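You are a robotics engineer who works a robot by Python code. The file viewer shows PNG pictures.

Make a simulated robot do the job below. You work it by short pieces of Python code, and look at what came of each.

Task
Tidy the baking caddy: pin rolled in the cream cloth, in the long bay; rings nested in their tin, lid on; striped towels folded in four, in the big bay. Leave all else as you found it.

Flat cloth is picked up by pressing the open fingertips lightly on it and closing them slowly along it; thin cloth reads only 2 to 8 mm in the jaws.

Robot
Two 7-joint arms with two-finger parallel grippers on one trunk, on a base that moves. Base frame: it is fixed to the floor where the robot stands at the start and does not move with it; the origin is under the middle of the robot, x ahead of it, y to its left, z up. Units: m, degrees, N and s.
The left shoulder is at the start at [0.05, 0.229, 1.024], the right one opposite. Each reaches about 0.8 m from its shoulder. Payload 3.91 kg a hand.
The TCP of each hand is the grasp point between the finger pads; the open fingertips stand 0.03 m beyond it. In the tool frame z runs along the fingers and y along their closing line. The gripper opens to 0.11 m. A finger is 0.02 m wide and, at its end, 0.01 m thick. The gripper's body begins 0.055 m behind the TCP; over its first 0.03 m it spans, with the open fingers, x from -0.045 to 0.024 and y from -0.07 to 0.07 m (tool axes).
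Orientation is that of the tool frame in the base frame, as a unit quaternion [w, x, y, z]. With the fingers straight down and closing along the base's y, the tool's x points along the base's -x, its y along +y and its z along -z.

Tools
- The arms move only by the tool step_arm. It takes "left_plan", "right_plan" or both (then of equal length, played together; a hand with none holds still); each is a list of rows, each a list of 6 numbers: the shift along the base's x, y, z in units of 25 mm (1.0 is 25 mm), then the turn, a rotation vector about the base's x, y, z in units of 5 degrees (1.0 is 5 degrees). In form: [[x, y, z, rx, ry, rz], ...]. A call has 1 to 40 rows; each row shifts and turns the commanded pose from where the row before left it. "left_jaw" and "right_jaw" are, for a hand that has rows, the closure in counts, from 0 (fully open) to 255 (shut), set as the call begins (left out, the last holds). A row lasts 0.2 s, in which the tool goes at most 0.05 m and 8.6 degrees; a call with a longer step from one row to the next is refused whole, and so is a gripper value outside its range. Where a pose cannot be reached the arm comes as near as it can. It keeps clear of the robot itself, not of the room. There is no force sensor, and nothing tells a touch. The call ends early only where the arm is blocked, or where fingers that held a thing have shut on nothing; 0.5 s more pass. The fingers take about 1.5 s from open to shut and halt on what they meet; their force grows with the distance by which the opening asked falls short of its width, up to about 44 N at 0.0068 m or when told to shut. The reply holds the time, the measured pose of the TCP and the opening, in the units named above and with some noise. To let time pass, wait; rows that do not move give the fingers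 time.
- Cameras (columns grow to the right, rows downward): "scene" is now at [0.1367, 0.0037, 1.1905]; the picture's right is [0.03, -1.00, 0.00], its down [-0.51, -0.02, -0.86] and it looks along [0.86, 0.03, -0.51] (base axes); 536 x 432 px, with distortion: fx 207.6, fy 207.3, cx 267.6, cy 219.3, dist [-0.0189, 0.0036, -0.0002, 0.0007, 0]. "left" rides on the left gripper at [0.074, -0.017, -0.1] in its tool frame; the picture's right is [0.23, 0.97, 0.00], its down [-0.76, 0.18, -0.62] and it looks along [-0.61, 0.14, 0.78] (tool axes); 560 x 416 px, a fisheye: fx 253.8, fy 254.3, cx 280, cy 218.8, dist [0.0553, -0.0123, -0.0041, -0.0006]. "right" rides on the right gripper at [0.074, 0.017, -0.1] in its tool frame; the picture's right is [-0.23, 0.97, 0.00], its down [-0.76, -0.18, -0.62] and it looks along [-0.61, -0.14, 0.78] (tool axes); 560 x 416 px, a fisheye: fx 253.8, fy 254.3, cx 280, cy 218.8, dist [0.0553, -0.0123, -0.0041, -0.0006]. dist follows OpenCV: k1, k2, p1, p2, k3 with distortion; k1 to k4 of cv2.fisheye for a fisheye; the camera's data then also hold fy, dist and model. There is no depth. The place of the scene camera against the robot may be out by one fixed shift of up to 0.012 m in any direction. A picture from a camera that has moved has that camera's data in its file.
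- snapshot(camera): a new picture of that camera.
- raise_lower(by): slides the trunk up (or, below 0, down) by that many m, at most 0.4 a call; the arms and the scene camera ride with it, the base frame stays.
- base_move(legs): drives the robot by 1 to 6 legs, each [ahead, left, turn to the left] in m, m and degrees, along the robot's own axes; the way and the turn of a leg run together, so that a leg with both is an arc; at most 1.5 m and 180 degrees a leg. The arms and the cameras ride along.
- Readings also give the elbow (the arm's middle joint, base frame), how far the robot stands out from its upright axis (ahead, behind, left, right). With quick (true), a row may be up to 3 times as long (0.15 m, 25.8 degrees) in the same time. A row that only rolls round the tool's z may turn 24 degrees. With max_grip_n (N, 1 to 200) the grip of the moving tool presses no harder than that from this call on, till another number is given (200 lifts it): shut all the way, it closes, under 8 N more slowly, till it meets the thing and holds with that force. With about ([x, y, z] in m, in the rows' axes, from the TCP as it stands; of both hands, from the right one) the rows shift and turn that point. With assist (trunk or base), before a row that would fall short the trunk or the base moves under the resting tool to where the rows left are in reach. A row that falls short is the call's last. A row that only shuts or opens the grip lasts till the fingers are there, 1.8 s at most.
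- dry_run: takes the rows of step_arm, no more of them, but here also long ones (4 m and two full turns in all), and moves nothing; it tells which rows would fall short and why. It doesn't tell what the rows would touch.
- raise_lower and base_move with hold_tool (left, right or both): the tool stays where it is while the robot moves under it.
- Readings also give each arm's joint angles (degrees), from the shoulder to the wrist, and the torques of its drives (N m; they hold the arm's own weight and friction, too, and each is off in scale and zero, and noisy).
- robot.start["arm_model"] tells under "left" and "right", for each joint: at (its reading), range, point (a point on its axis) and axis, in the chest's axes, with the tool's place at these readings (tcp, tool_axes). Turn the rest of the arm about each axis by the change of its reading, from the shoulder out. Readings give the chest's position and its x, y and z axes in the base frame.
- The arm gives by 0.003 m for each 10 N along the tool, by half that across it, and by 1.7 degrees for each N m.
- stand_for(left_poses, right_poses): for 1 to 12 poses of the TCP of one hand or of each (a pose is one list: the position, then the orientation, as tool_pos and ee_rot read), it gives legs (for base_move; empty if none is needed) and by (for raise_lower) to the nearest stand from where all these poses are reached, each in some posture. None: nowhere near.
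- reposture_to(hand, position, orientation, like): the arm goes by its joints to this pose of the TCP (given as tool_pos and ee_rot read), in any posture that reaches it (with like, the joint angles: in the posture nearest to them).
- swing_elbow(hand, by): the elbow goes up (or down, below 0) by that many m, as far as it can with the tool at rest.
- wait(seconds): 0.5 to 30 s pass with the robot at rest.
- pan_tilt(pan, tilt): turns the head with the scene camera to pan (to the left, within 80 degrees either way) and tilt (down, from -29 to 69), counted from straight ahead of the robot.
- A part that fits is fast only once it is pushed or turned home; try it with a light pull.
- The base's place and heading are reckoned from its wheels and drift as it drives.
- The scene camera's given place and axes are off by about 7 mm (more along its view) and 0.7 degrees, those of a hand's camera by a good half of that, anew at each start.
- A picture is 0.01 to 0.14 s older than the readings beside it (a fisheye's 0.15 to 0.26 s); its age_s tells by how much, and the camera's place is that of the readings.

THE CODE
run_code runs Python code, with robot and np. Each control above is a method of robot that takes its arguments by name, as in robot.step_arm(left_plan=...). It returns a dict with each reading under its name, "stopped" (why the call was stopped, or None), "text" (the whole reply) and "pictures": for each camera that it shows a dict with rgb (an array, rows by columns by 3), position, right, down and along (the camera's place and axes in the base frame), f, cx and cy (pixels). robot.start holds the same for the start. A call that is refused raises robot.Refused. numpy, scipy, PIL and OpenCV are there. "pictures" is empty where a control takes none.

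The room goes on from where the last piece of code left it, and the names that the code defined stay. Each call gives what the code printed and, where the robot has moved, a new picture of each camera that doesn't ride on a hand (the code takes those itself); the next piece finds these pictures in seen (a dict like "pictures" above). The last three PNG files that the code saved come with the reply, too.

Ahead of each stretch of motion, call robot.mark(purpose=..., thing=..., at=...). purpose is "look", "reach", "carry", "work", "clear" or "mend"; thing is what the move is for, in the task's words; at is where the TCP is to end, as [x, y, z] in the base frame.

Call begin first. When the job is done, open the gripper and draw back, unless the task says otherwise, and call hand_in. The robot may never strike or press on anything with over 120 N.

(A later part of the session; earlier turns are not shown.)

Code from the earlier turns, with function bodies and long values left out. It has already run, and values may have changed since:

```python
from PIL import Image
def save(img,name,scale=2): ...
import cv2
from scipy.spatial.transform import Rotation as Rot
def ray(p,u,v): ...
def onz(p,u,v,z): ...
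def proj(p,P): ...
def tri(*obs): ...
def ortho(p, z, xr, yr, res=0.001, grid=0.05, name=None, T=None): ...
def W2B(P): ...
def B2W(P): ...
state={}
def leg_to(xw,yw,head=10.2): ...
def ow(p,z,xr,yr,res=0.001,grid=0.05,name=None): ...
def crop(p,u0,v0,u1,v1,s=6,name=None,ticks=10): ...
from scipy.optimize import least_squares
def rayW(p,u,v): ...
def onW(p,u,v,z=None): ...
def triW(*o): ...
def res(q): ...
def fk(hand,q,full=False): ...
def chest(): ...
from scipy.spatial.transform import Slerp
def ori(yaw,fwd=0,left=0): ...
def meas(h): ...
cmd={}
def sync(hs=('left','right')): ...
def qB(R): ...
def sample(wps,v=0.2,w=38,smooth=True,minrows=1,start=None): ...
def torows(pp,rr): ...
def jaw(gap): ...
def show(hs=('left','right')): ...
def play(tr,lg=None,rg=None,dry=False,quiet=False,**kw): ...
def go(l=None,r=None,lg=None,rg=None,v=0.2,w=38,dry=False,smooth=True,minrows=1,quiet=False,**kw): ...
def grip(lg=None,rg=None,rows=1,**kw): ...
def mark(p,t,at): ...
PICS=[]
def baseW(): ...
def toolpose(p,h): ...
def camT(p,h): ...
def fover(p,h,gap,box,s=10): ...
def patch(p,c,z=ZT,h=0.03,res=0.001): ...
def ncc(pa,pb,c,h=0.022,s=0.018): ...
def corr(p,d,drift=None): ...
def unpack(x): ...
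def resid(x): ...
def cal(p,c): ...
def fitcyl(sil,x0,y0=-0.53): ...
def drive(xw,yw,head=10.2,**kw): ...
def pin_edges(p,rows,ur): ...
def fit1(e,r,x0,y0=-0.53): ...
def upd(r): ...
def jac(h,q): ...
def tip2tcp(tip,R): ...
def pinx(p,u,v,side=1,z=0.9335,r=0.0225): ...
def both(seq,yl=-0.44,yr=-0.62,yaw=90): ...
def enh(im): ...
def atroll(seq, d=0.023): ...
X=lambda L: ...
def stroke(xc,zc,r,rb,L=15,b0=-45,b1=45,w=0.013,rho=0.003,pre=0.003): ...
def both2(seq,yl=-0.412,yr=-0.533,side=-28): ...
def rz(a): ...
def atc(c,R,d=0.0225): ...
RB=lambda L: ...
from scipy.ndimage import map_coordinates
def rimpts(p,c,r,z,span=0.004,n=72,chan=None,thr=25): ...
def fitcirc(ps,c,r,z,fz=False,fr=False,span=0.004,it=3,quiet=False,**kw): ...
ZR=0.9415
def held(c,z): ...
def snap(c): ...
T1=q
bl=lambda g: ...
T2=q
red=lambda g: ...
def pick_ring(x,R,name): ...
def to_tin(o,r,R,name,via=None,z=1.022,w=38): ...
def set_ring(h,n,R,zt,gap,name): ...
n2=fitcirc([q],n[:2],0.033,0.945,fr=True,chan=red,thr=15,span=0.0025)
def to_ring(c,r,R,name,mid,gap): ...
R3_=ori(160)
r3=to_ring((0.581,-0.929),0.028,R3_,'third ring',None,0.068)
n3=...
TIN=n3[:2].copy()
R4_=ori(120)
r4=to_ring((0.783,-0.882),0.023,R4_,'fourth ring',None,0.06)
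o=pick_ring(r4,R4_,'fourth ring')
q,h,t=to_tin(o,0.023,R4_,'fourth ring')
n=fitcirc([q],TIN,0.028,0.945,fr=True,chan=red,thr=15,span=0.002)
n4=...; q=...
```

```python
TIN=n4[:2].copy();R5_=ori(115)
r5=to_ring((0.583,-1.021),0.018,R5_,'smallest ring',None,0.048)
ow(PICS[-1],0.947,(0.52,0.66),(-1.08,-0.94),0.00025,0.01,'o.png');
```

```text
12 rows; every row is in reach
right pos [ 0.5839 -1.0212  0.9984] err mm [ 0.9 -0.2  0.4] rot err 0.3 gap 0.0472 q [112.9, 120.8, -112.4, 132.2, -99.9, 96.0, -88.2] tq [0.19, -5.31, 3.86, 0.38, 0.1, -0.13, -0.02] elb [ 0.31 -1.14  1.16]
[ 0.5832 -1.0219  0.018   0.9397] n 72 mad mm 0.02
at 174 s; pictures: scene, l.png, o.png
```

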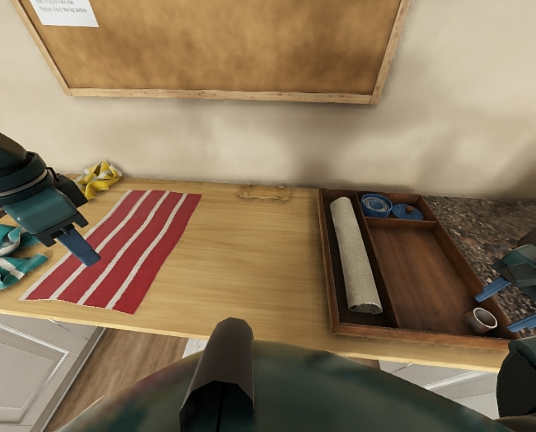

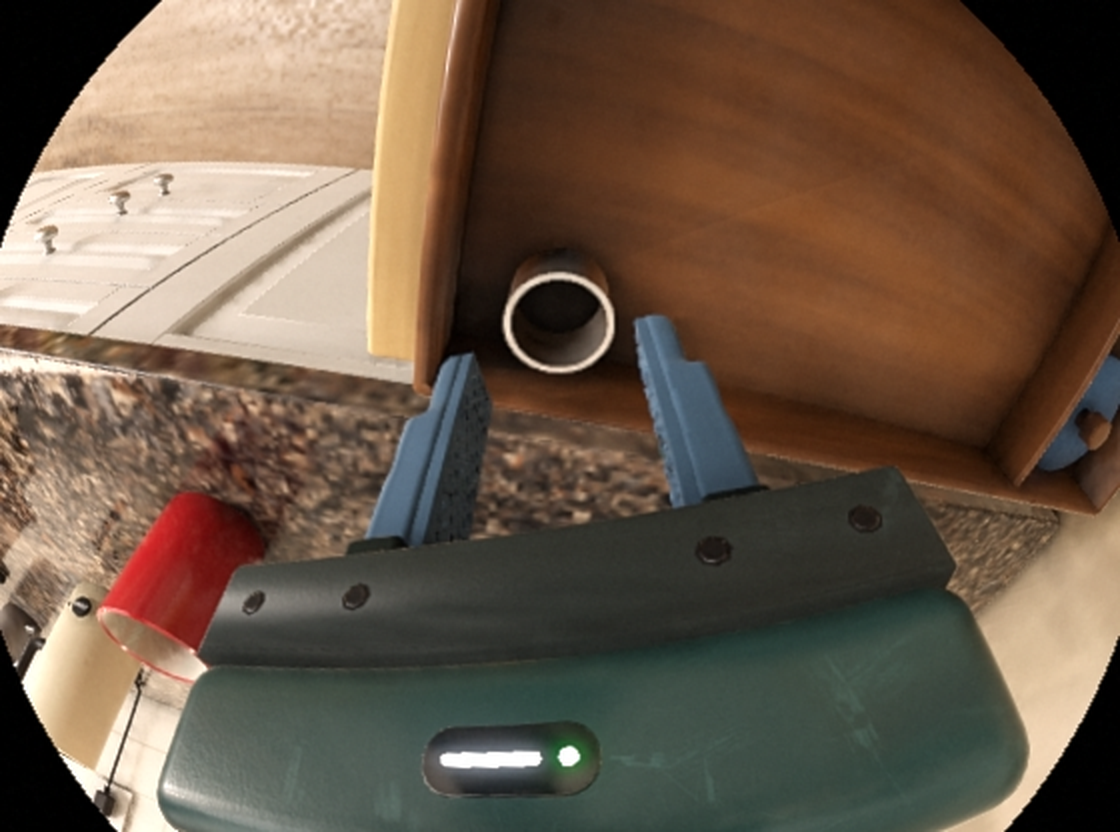

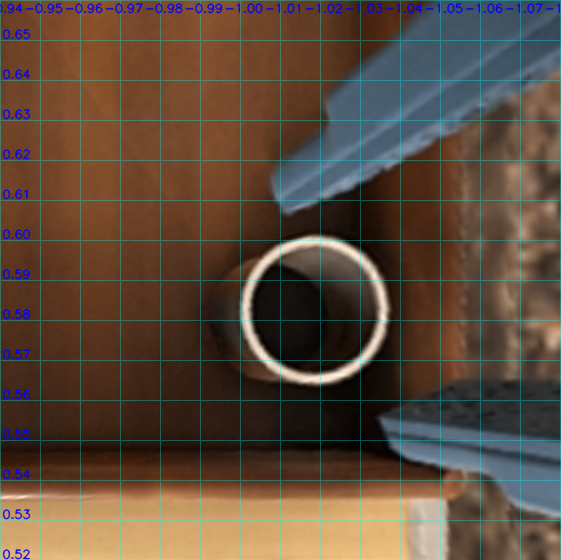

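```python
o=pick_ring(r5,R5_,'smallest ring')
q,h,t=to_tin(o,0.018,ori(125),'smallest ring',via=[([0.63,-1.0,1.025],ori(116))])
n=fitcirc([q],TIN,0.023,0.945,fr=True,chan=red,thr=15,span=0.002)
if n is not None and np.linalg.norm(n[:2]-TIN)<0.002 and abs(n[3]-0.945)<0.004:
    q=set_ring(h,n,ori(125),0.978,0.044,'smallest ring')
    n5=fitcirc([q],n[:2],0.018,0.945,fr=True,chan=red,thr=15,span=0.0025)
```

```text
right pos [ 0.5841 -1.0222  0.9627] err mm [ 0.9 -0.3  0.5] rot err 0.4 gap 0.0372 q [111.8, 120.8, -119.5, 130.6, -104.9, 89.4, -88.7] tq [0.38, -4.05, 4.36, 1.61, 0.11, -0.16, 0.01] elb [ 0.31 -1.14  1.16]
[ 0.5834 -1.0219  0.018   0.9408] n 72 mad mm 0.06
in hand [ 0.0005 -0.0004  0.0219]
right pos [ 0.9102 -0.8912  1.0226] err mm [ 0.3 -0.1  0.6] rot err 0.3 gap 0.0372 q [101.8, 47.6, -114.9, 61.7, -75.0, 79.7, -100.1] tq [14.87, -1.93, 4.33, -0.95, -0.01, -0.16, 0.02] elb [ 0.63 -1.    1.26]
[ 0.9097 -0.891   0.018   1.0004] n 59 mad mm 0.11
[ 0.91   -0.8897  0.042   0.9586] n 43 mad mm 0.07
[ 0.91   -0.8915  0.023   0.9449] n 62 mad mm 0.04
right pos [ 0.9111 -0.8916  0.9787] err mm [0.6 0.  0.7] rot err 0.3 gap 0.0372 q [96.6, 46.8, -114.8, 60.1, -75.5, 75.0, -100.7] tq [13.74, -1.79, 4.22, -1.57, 0.07, -0.16, -0.01] elb [ 0.64 -0.99  1.24]
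[ 0.9108 -0.8923  0.018   0.945 ] n 70 mad mm 0.05
at 184 s; pictures: scene, l.png
```

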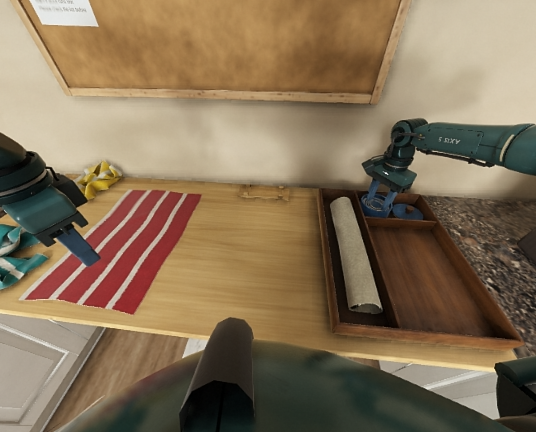

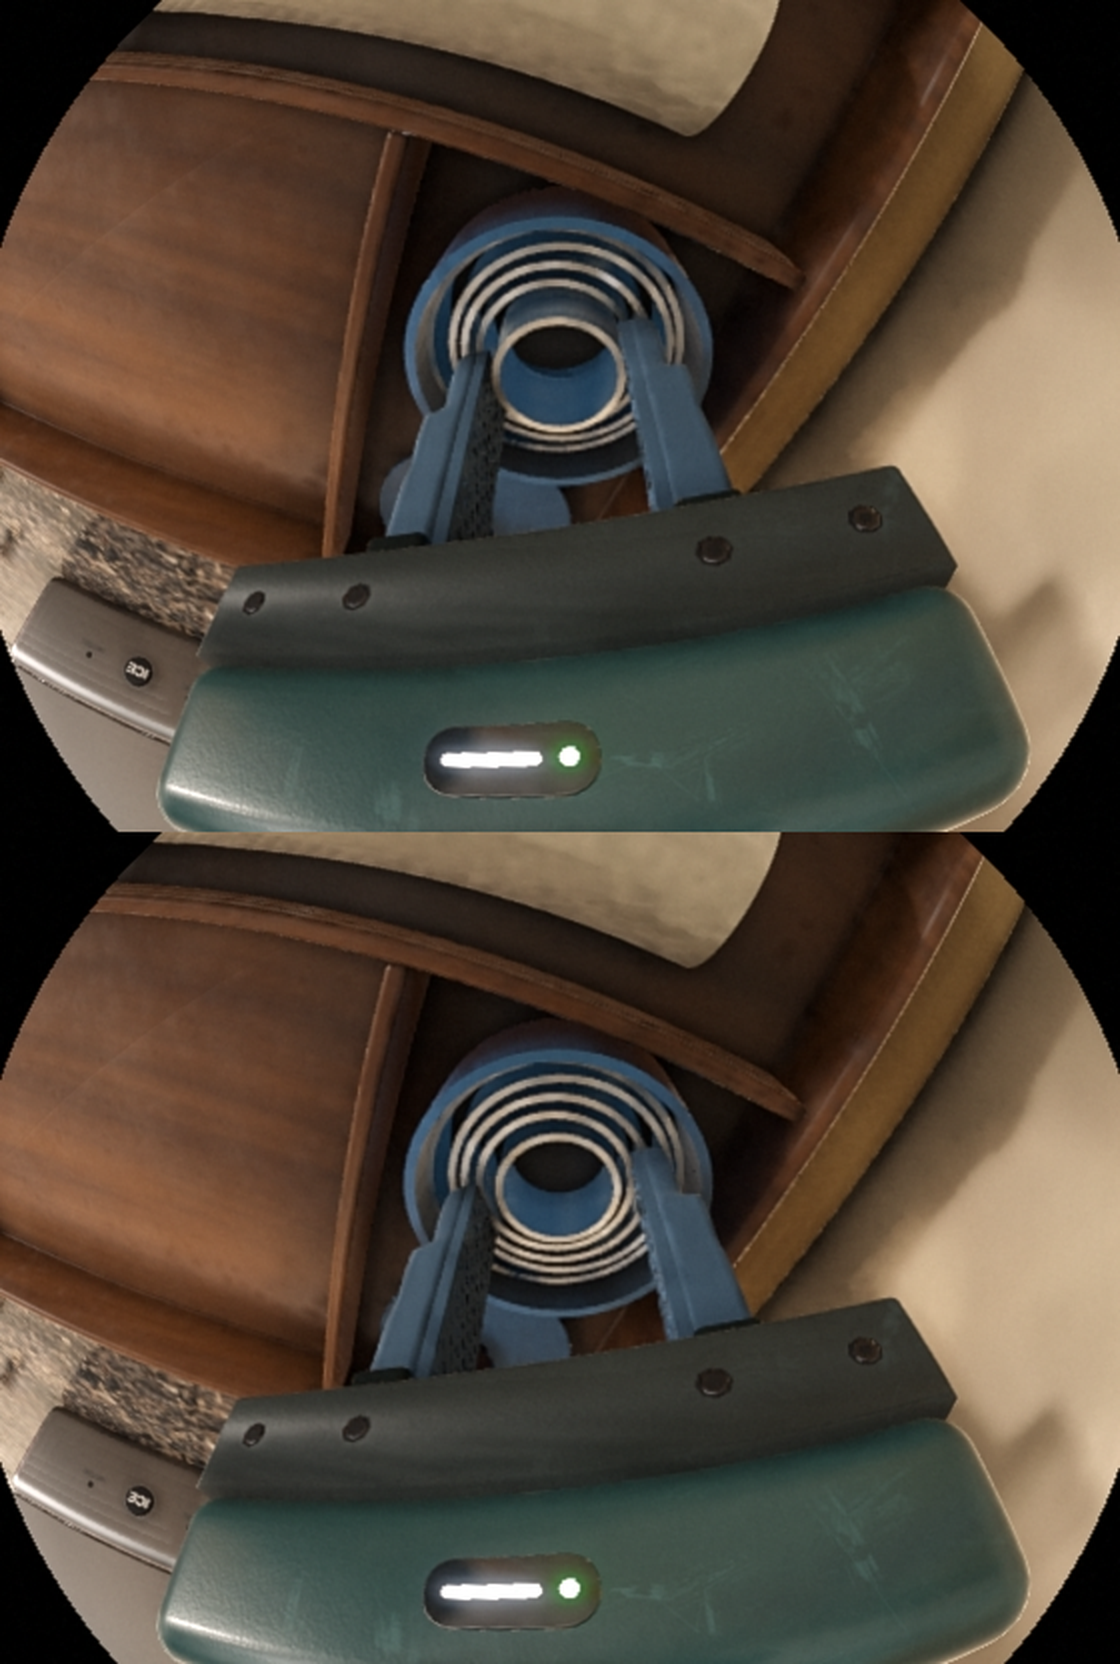

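```python
HY=[x for x in PICS if x['cam']=='right' and abs(x['state']['right_finger_gap']-0.067)<0.001 and x['state']['right_tool_pos'][2]>1.01][0]
kn,e=triW((T1,355/2-.25,396/2-.25),(T2,336/2-.25,401/2-.25),(HY,612/2-.25,489/2-.25));print(kn,e)
RL=ori(150)
mark('reach','lid',[kn[0],kn[1],0.965])
p0,R0=cmd['right']
w=[(p0+[0,0,0.035],R0),([kn[0],kn[1]+0.02,1.02],ori(146)),([kn[0],kn[1],1.005],RL)]
d=go(r=w+[([kn[0],kn[1],0.96],RL)],dry=True)
go(r=w,v=0.13)
q=snap('right');LD=q;save(q['rgb'],'l.png')
Image.fromarray(np.hstack([ow(q,z,(0.85,0.98),(-1.06,-0.93),0.0002,0.01) for z in(0.927,kn[2])])).save('o.png')
```

```text
[ 0.9119 -0.9963  0.9385] [0.0019, 0.0016, 0.0003]
8 rows; every row is in reach
right pos [ 0.9129 -0.9961  1.0053] err mm [1.  0.2 0.3] rot err 0.3 gap 0.0442 q [97.2, 53.6, -111.8, 51.2, -76.7, 80.6, -140.6] tq [13.97, -1.65, 3.61, -1.09, -0.01, -0.09, 0.15] elb [ 0.62 -1.03  1.24]
at 186 s; pictures: scene, l.png, o.png
```

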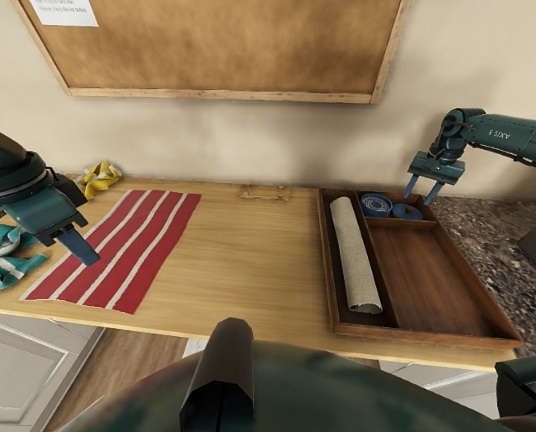

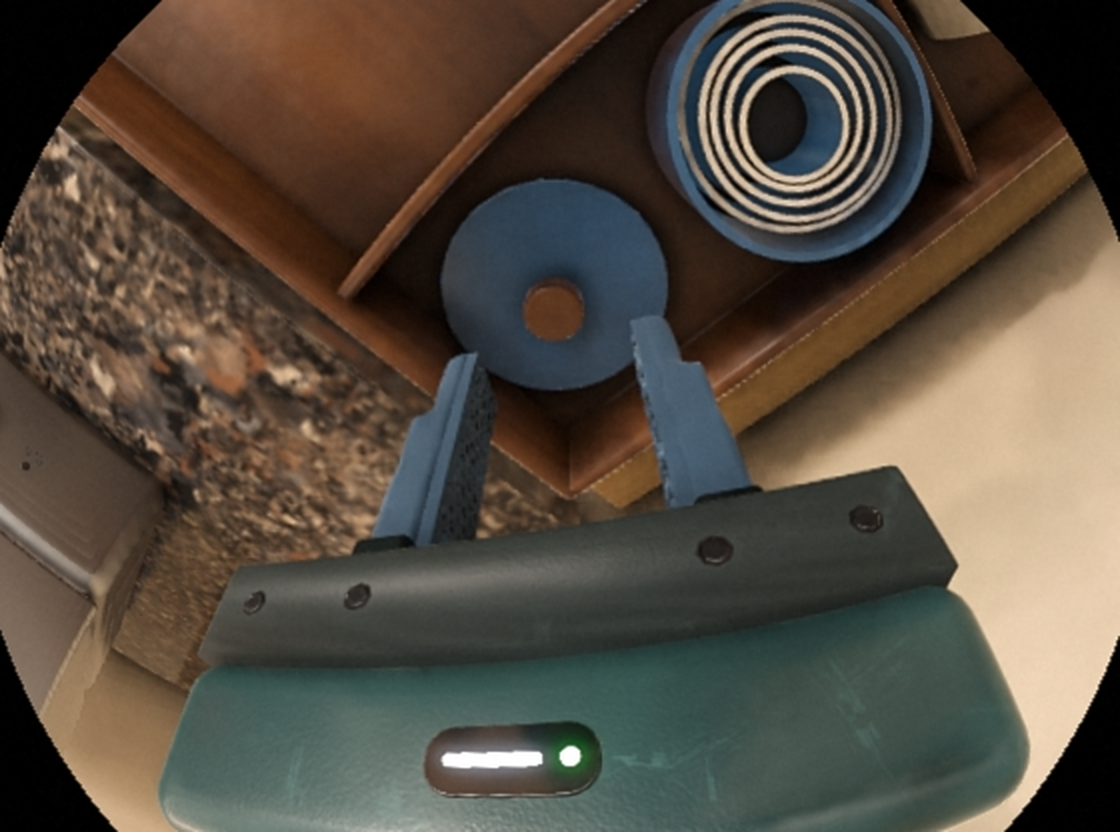

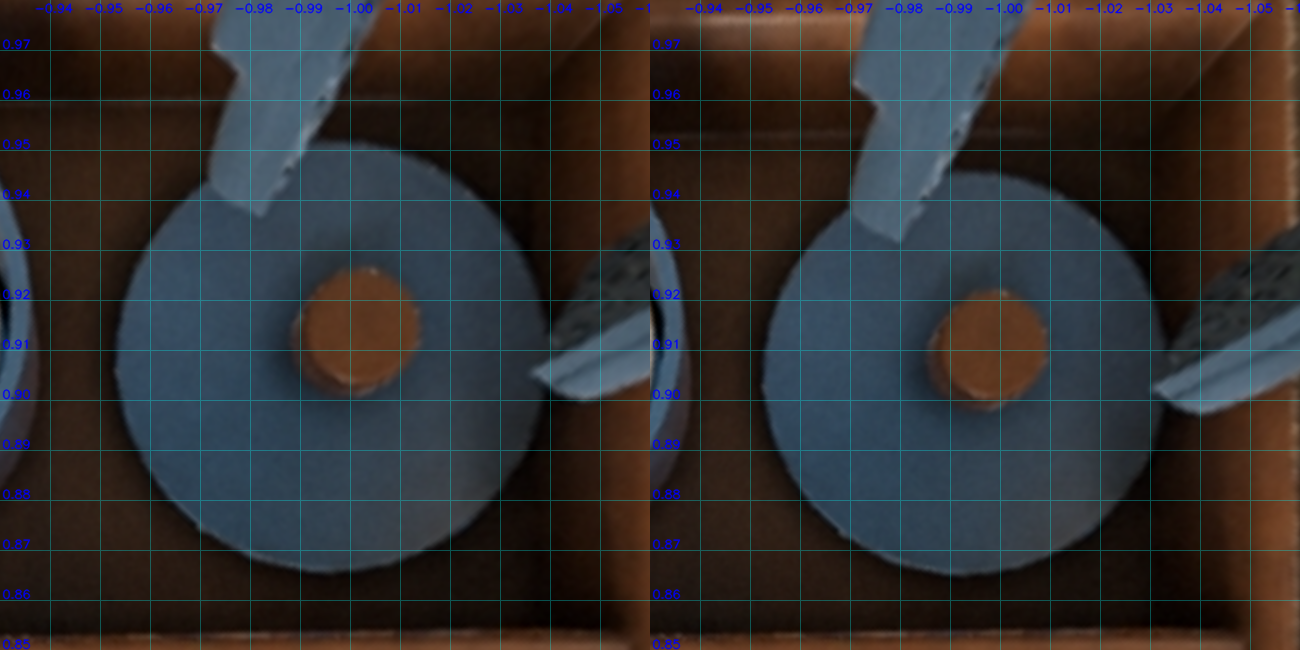

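```python
lc=np.array([0.909,-0.9966])
go(r=[([lc[0],lc[1],0.985],RL),([lc[0]-0.0005,lc[1],0.9585],RL)],rg=0.034,v=0.07,quiet=True)
grip(rg=0,max_grip_n=25)
a=snap('right')
mark('carry','lid',[0.9092,-0.8895,0.995])
p0=cmd['right'][0]
go(r=[(p0+[0,0,0.045],RL),([0.909,-0.975,1.024],RL),([0.9092,-0.8895,1.022],RL)],v=0.12)
q=snap('right');save(np.vstack([a['rgb'],q['rgb']]),'l.png')
zl=0.9255+meas('right')[0][2]-0.9585
Image.fromarray(np.hstack([ow(q,z,(0.845,0.975),(-0.955,-0.825),0.0002,0.01) for z in(0.958,zl)])).save('o.png')
```

```text
right pos [ 0.9097 -0.9966  0.9583] err mm [ 1.2 -0.  -0.2] rot err 0.3 gap 0.0204 q [91.5, 53.2, -111.4, 50.5, -76.2, 75.3, -140.9] tq [13.37, -0.37, 3.95, -0.88, 0.1, -0.04, 0.0] elb [ 0.62 -1.02  1.22]
right pos [ 0.9101 -0.8891  1.0225] err mm [0.9 0.4 0.5] rot err 0.3 gap 0.0204 q [100.3, 47.7, -111.9, 61.5, -76.7, 81.0, -124.8] tq [14.18, -1.58, 5.05, -1.5, 0.14, -0.2, -0.02] elb [ 0.63 -1.    1.25]
at 191 s; pictures: scene, l.png, o.png
```

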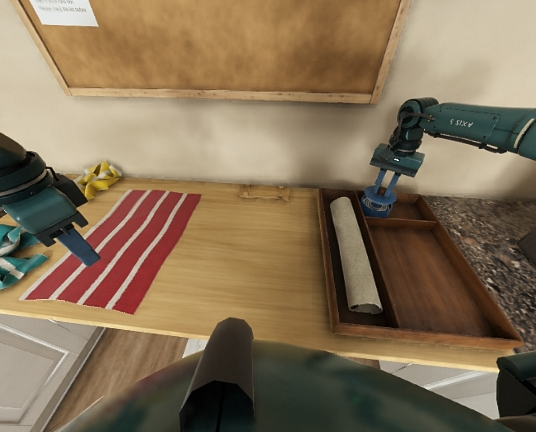

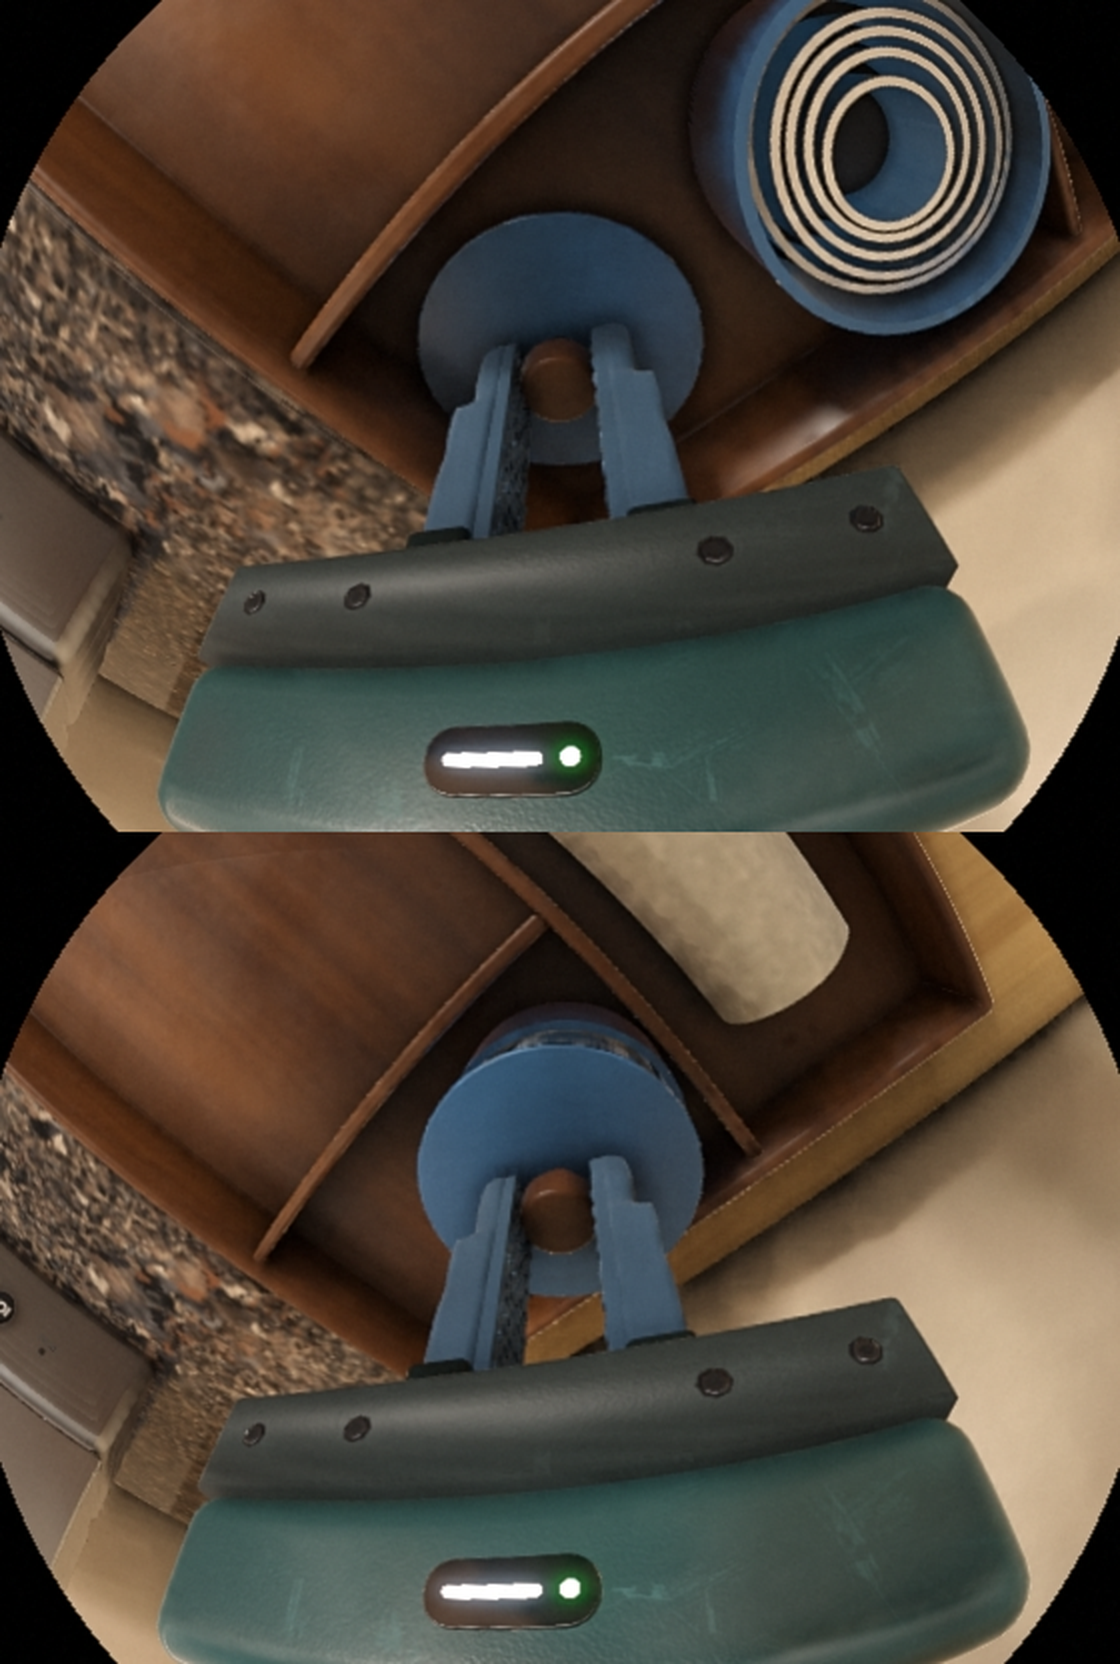

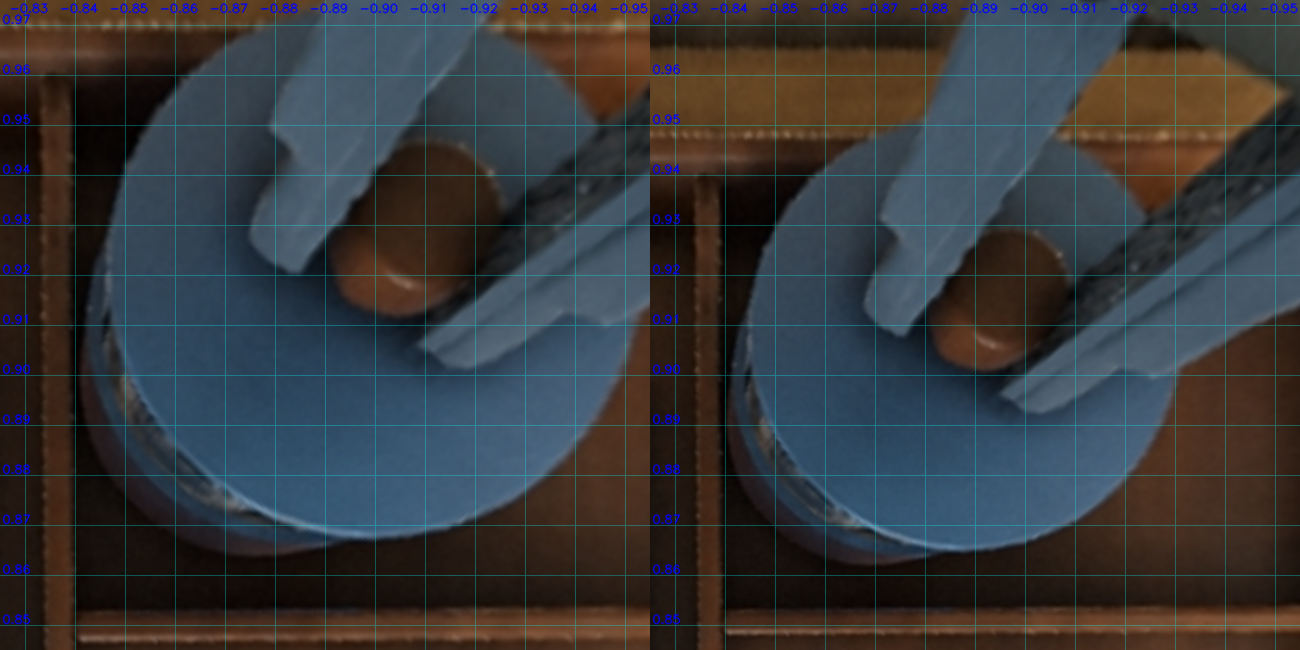

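```python
print('LD',end=' ');fitcirc([LD],(0.91,-0.889),0.042,0.958,fr=True,chan=bl,thr=8,span=0.004)
print('a',end=' ');fitcirc([a],(0.91,-0.889),0.042,0.958,fr=True,chan=bl,thr=8,span=0.004)
fitcirc([LD],(0.91,-0.891),0.023,0.945,fr=True,chan=red,span=0.002);fitcirc([a],(0.91,-0.891),0.023,0.945,fr=True,chan=red,span=0.002)
RP=[x for x in PICS if x['cam']=='right']
Image.fromarray(np.vstack([np.hstack([ow(x,0.947,(0.82,1.0),(-0.96,-0.70),0.0004,0.02) for x in pr]) for pr in((RP[-6],RP[-4]),(LD,q))])).save('o.png')
s=snap('scene');SP=[x for x in PICS if x['cam']=='scene']
Image.fromarray(np.hstack([crop(x,310,180,440,260,6) for x in(SP[-2],s)])).save('c.png')
```

```text
LD [ 0.9089 -0.8936  0.042   0.9557] n 45 mad mm 0.12
a [ 0.9088 -0.8916  0.042   0.9579] n 31 mad mm 0.13
[ 0.9094 -0.8925  0.023   0.9426] n 72 mad mm 0.03
[ 0.9098 -0.8903  0.023   0.9456] n 72 mad mm 0.06
at 191 s; pictures: o.png, c.png
```

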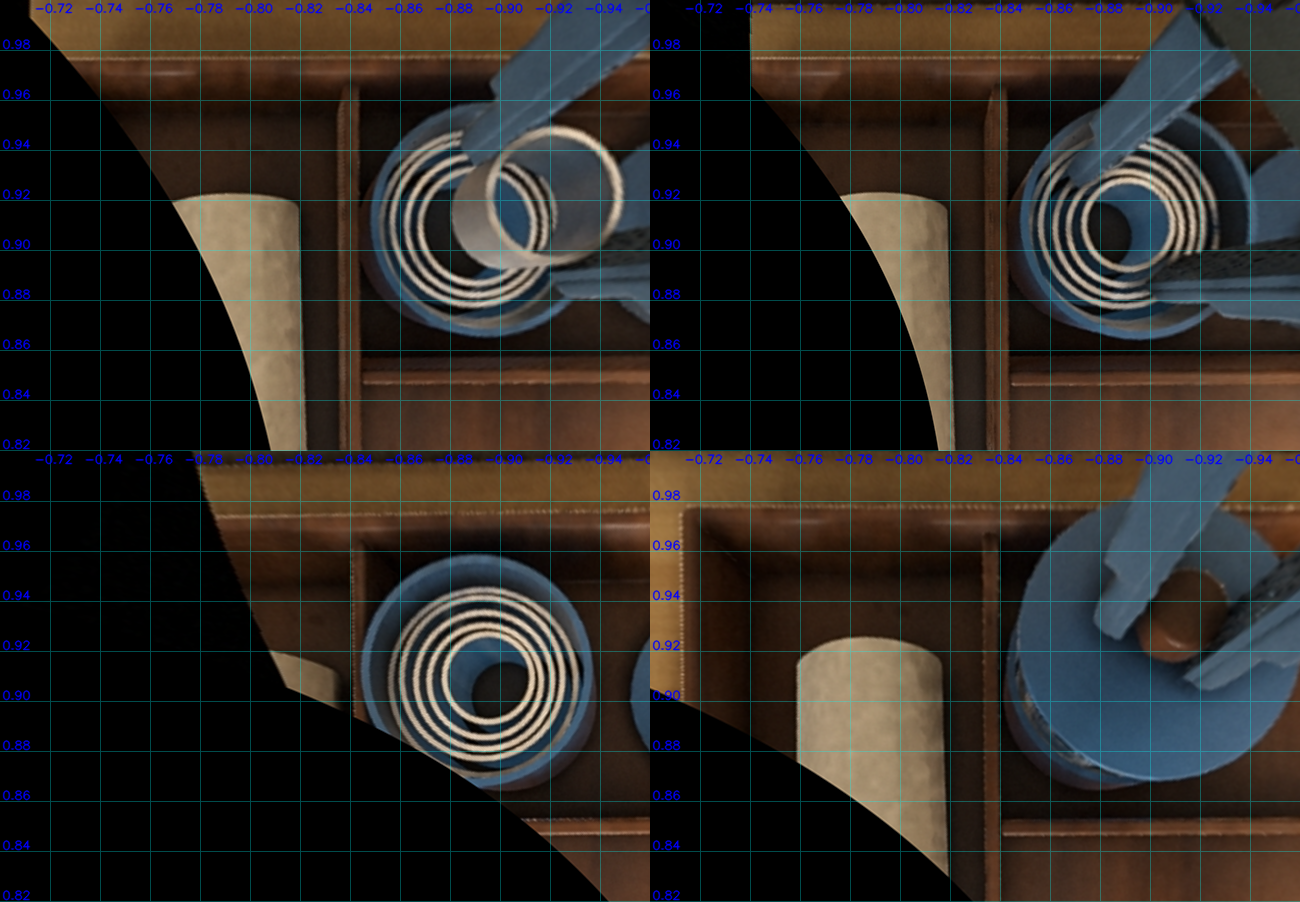

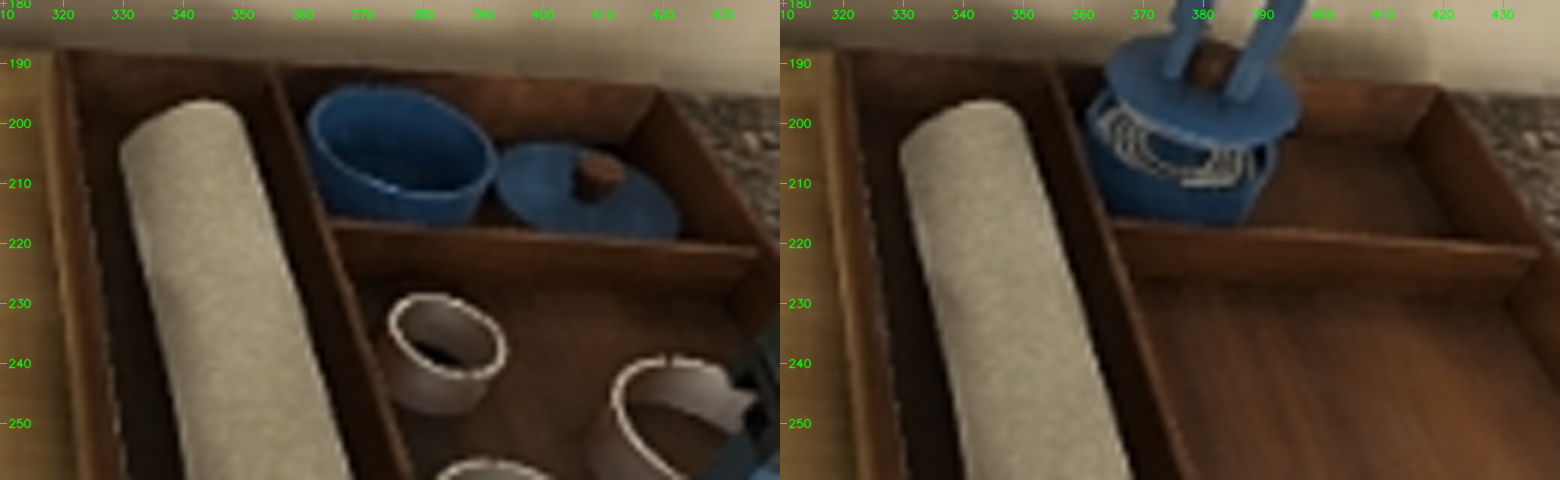

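```python
print(q['age_s'])
q=snap('right');print(q['age_s'],q['position']-PICS[-3]['position'])
Image.fromarray(np.hstack([ow(q,z,(0.845,0.975),(-0.955,-0.825),0.0002,0.01) for z in(0.958,zl)])).save('o.png')
```

```text
0.256
0.256 [0. 0. 0.]
at 191 s; pictures: o.png
```

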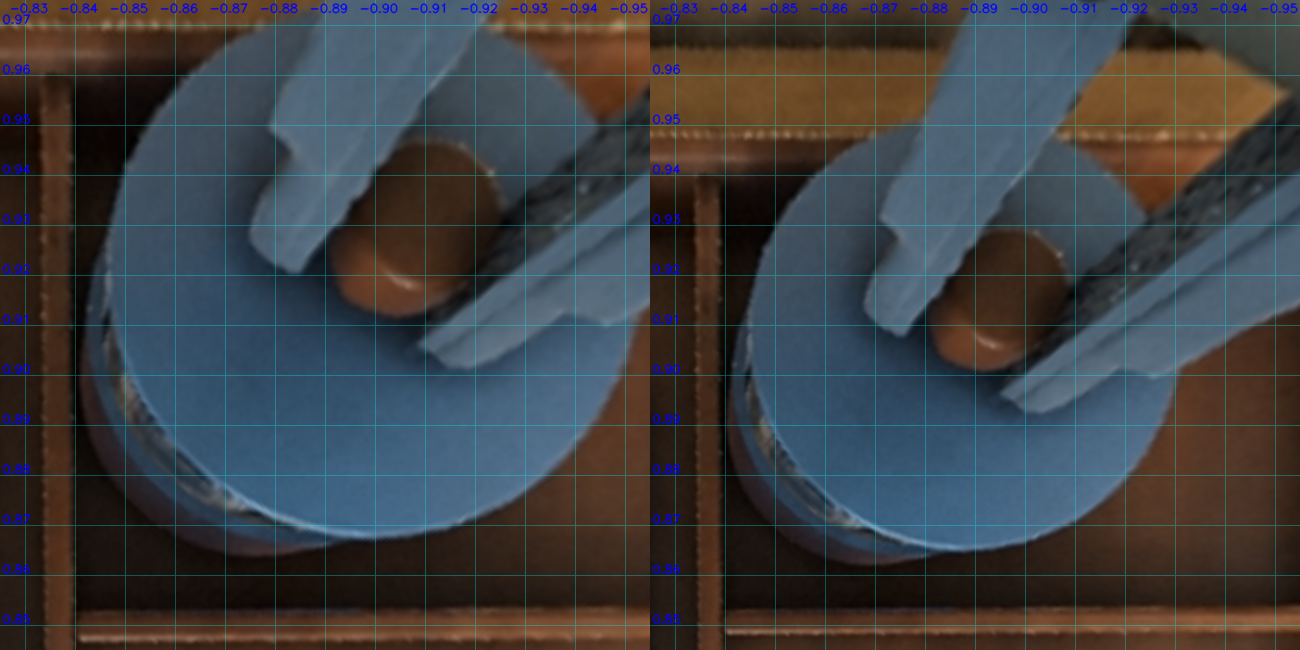

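```python
def snap(c):
    p=dict(robot.snapshot(camera=c)['pictures'][c]); p['cam']=c; p['state']=dict(state); p=cal(p,c); PICS.append(p); return p
def settle(): upd(robot.wait(seconds=0.5))
settle();show(['right'])
q=snap('right')
def edgepts(p,c,r,z,angs,span=0.003,sign=-1,chan=bl):
    g=cv2.GaussianBlur(chan(p['rgb'].astype(float)),(0,0),0.6);out=[]
    for a_ in np.radians(angs):
        rs=np.linspace(r-span,r+span,61);P=np.stack([c[0]+rs*np.cos(a_),c[1]+rs*np.sin(a_),np.full_like(rs,z)],1);uv=proj(p,W2B(P))
        v=map_coordinates(g,[uv[:,1],uv[:,0]],order=3);d=sign*np.gradient(v);i=d.argmax()
        if 3<i<57: out.append(P[i,:2])
    return np.array(out)
def circ(P,r=None):
    f=least_squares(lambda x:np.hypot(*(P-x[:2]).T)-(r or x[2]),[*P.mean(0)+[0.01,-0.01],0.043],loss='cauchy',f_scale=0.0003);print(f.x.round(4),len(P),np.median(np.abs(f.fun)).round(5));return f.x
zl=0.9255+meas('right')[0][2]-0.9585
e=edgepts(q,(0.9085,-0.8885),0.0435,zl,list(range(20,90,5))+list(range(185,260,5)));L_=circ(e)
e=edgepts(q,(0.909,-0.8895),0.0435,0.958,range(105,180,4),span=0.002);T_=circ(e,0.0435)
Image.fromarray(np.hstack([ow(q,z,(0.845,0.975),(-0.955,-0.825),0.0002,0.01) for z in(0.958,zl)])).save('o.png')
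```

```text
right pos [ 0.91   -0.8896  1.0224] err mm [ 0.8 -0.1  0.4] rot err 0.3 gap 0.0204 q [100.3, 47.7, -112.0, 61.5, -76.7, 81.0, -124.8] tq [15.07, -1.73, 4.48, -1.8, 0.08, -0.05, 0.07] elb [ 0.63 -1.    1.25]
[ 0.9083 -0.8884  0.0434] 29 0.0001
[ 0.9089 -0.8896  0.043 ] 19 0.0001
at 191 s; pictures: scene, o.png
```

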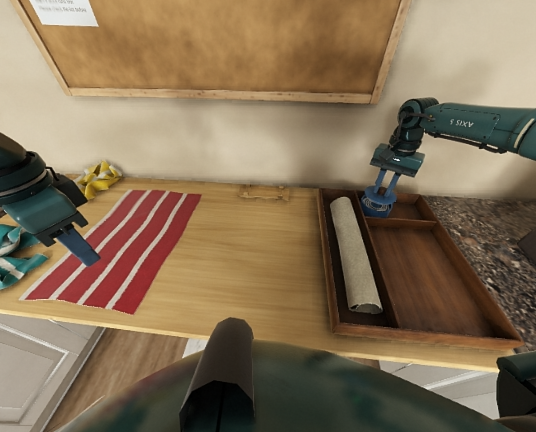

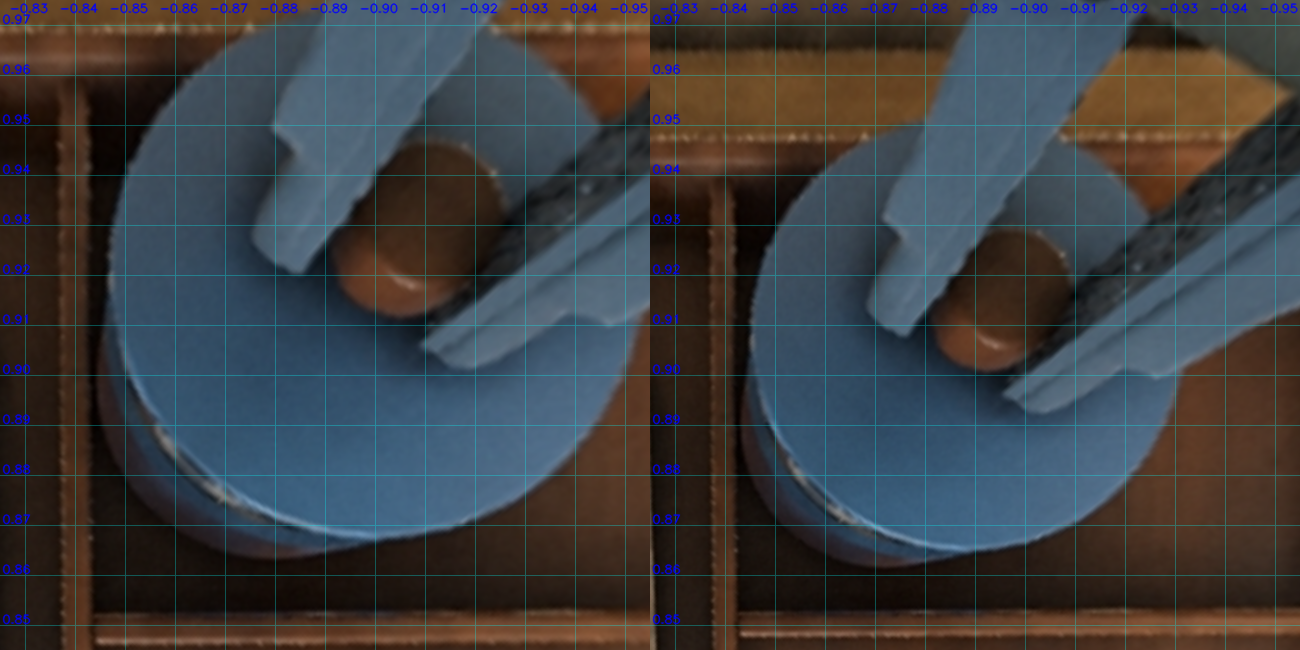

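```python
c=cmd['right'][0][:2]+T_[:2]-L_[:2]
mark('work','lid',[c[0],c[1],0.994])
go(r=[([c[0],c[1],1.01],RL),([c[0],c[1],0.9935],RL)],v=[0.04,0.02])
q=snap('right');save(q['rgb'],'l.png')
```

```text
right pos [ 0.9104 -0.8907  0.994 ] err mm [0.6 0.  0.5] rot err 0.3 gap 0.0204 q [97.0, 47.4, -112.0, 60.7, -77.2, 78.0, -125.2] tq [15.05, -1.32, 4.18, -1.49, 0.08, -0.07, 0.1] elb [ 0.64 -1.    1.24]
at 193 s; pictures: scene, l.png
```

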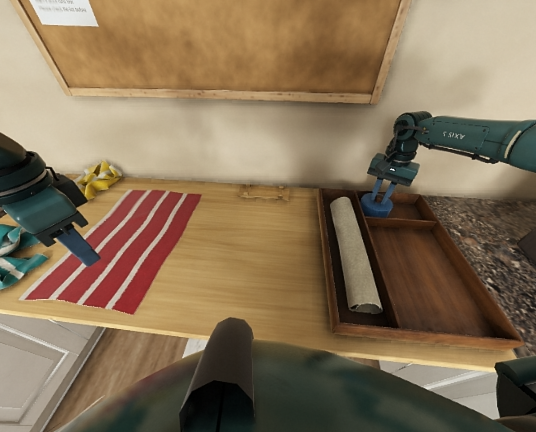

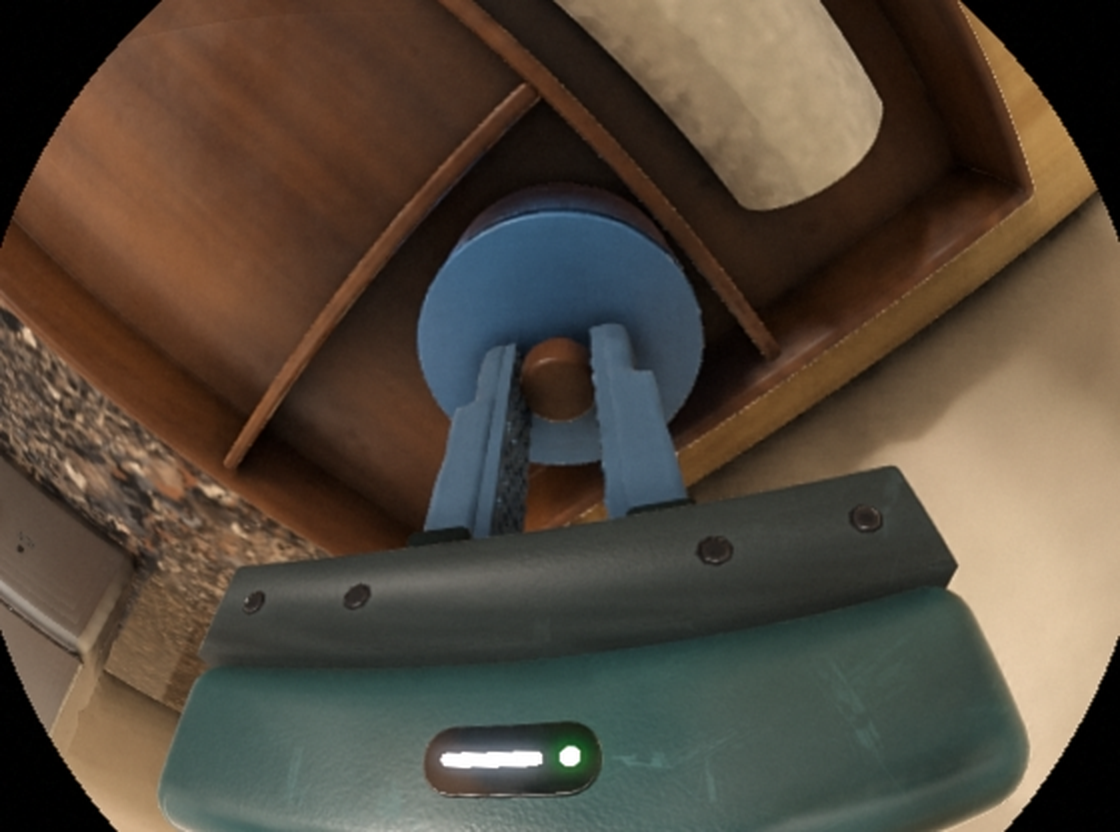

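```python
go(r=[([c[0],c[1],0.985],RL)],v=0.015,smooth=False)
q=snap('right');s=snap('scene');save(q['rgb'],'l.png');crop(s,350,175,420,230,12,'c.png');
```

```text
right pos [ 0.9103 -0.8905  0.9936] err mm [0.5 0.2 8.6] rot err 0.1 gap 0.0204 q [96.7, 47.3, -111.8, 60.4, -77.4, 77.7, -125.3] tq [8.41, -2.0, 1.27, 0.57, 0.35, -0.68, 0.16] elb [ 0.64 -1.    1.24]
at 194 s; pictures: scene, l.png, c.png
```

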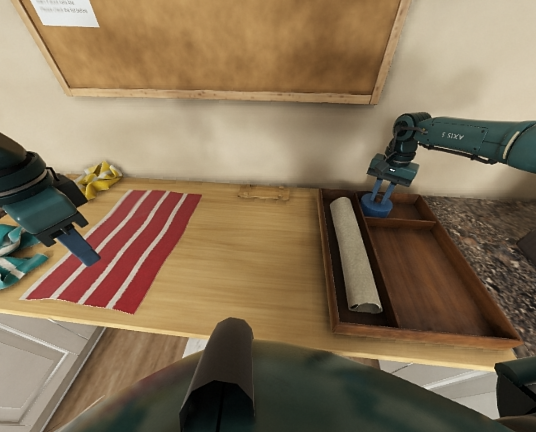

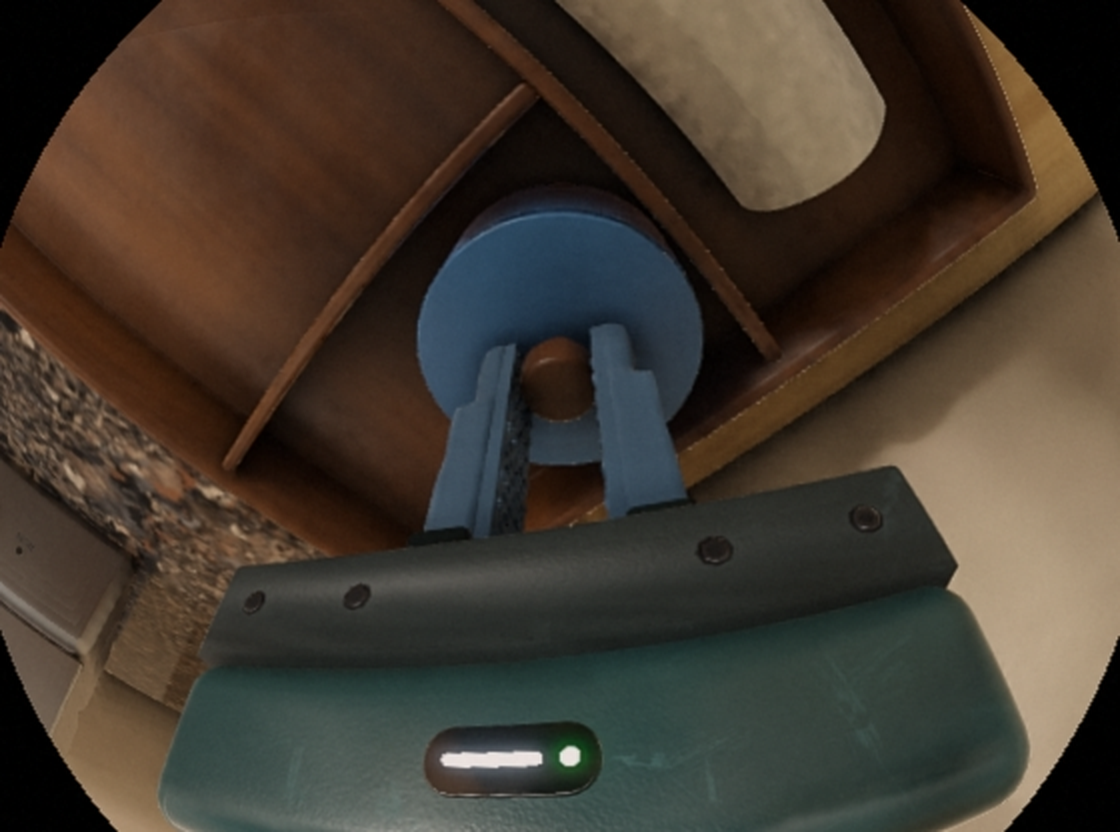

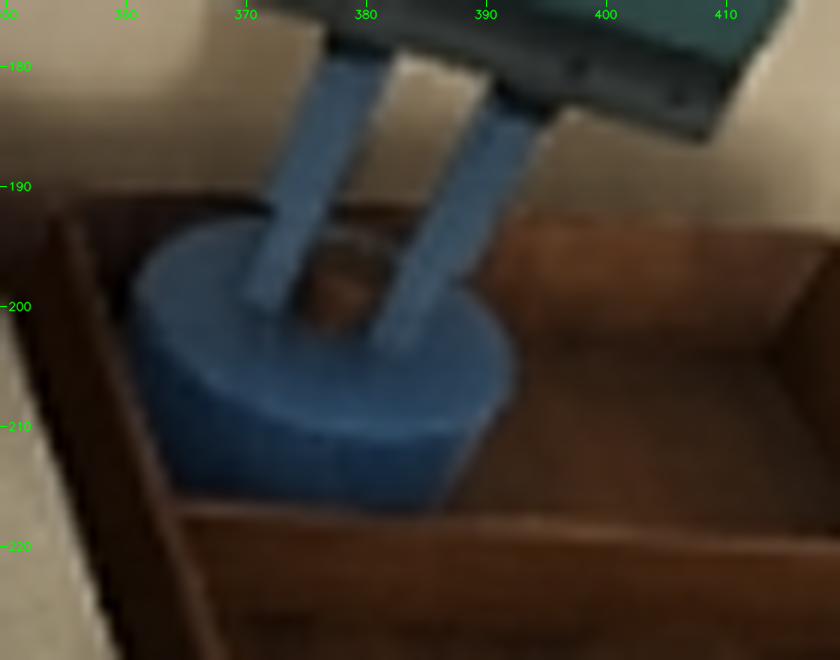

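```python
A0=q;S_0=s
go(r=[([c[0],c[1],0.9985],RL)],v=0.02,smooth=False)
settle();show(['right'])
q=snap('right');s=snap('scene')
Image.fromarray(np.vstack([np.hstack([crop(x,200,80,360,160,5) for x in(A0,q)]),np.hstack([crop(x,340,185,420,225,10) for x in(S_0,s)])])).save('c.png')
```

```text
right pos [ 0.9104 -0.8905  0.9997] err mm [0.6 0.2 1.2] rot err 0.2 gap 0.0204 q [97.5, 47.6, -111.7, 61.0, -77.5, 78.6, -125.0] tq [15.31, -0.79, 4.68, -0.86, 0.09, 0.05, 0.0] elb [ 0.64 -1.    1.25]
right pos [ 0.9103 -0.8907  0.9994] err mm [0.5 0.  0.9] rot err 0.1 gap 0.0204 q [97.5, 47.6, -111.7, 61.0, -77.5, 78.6, -125.0] tq [14.38, -1.78, 4.86, -1.07, 0.09, -0.04, 0.08] elb [ 0.64 -1.    1.25]
at 195 s; pictures: scene, c.png
```

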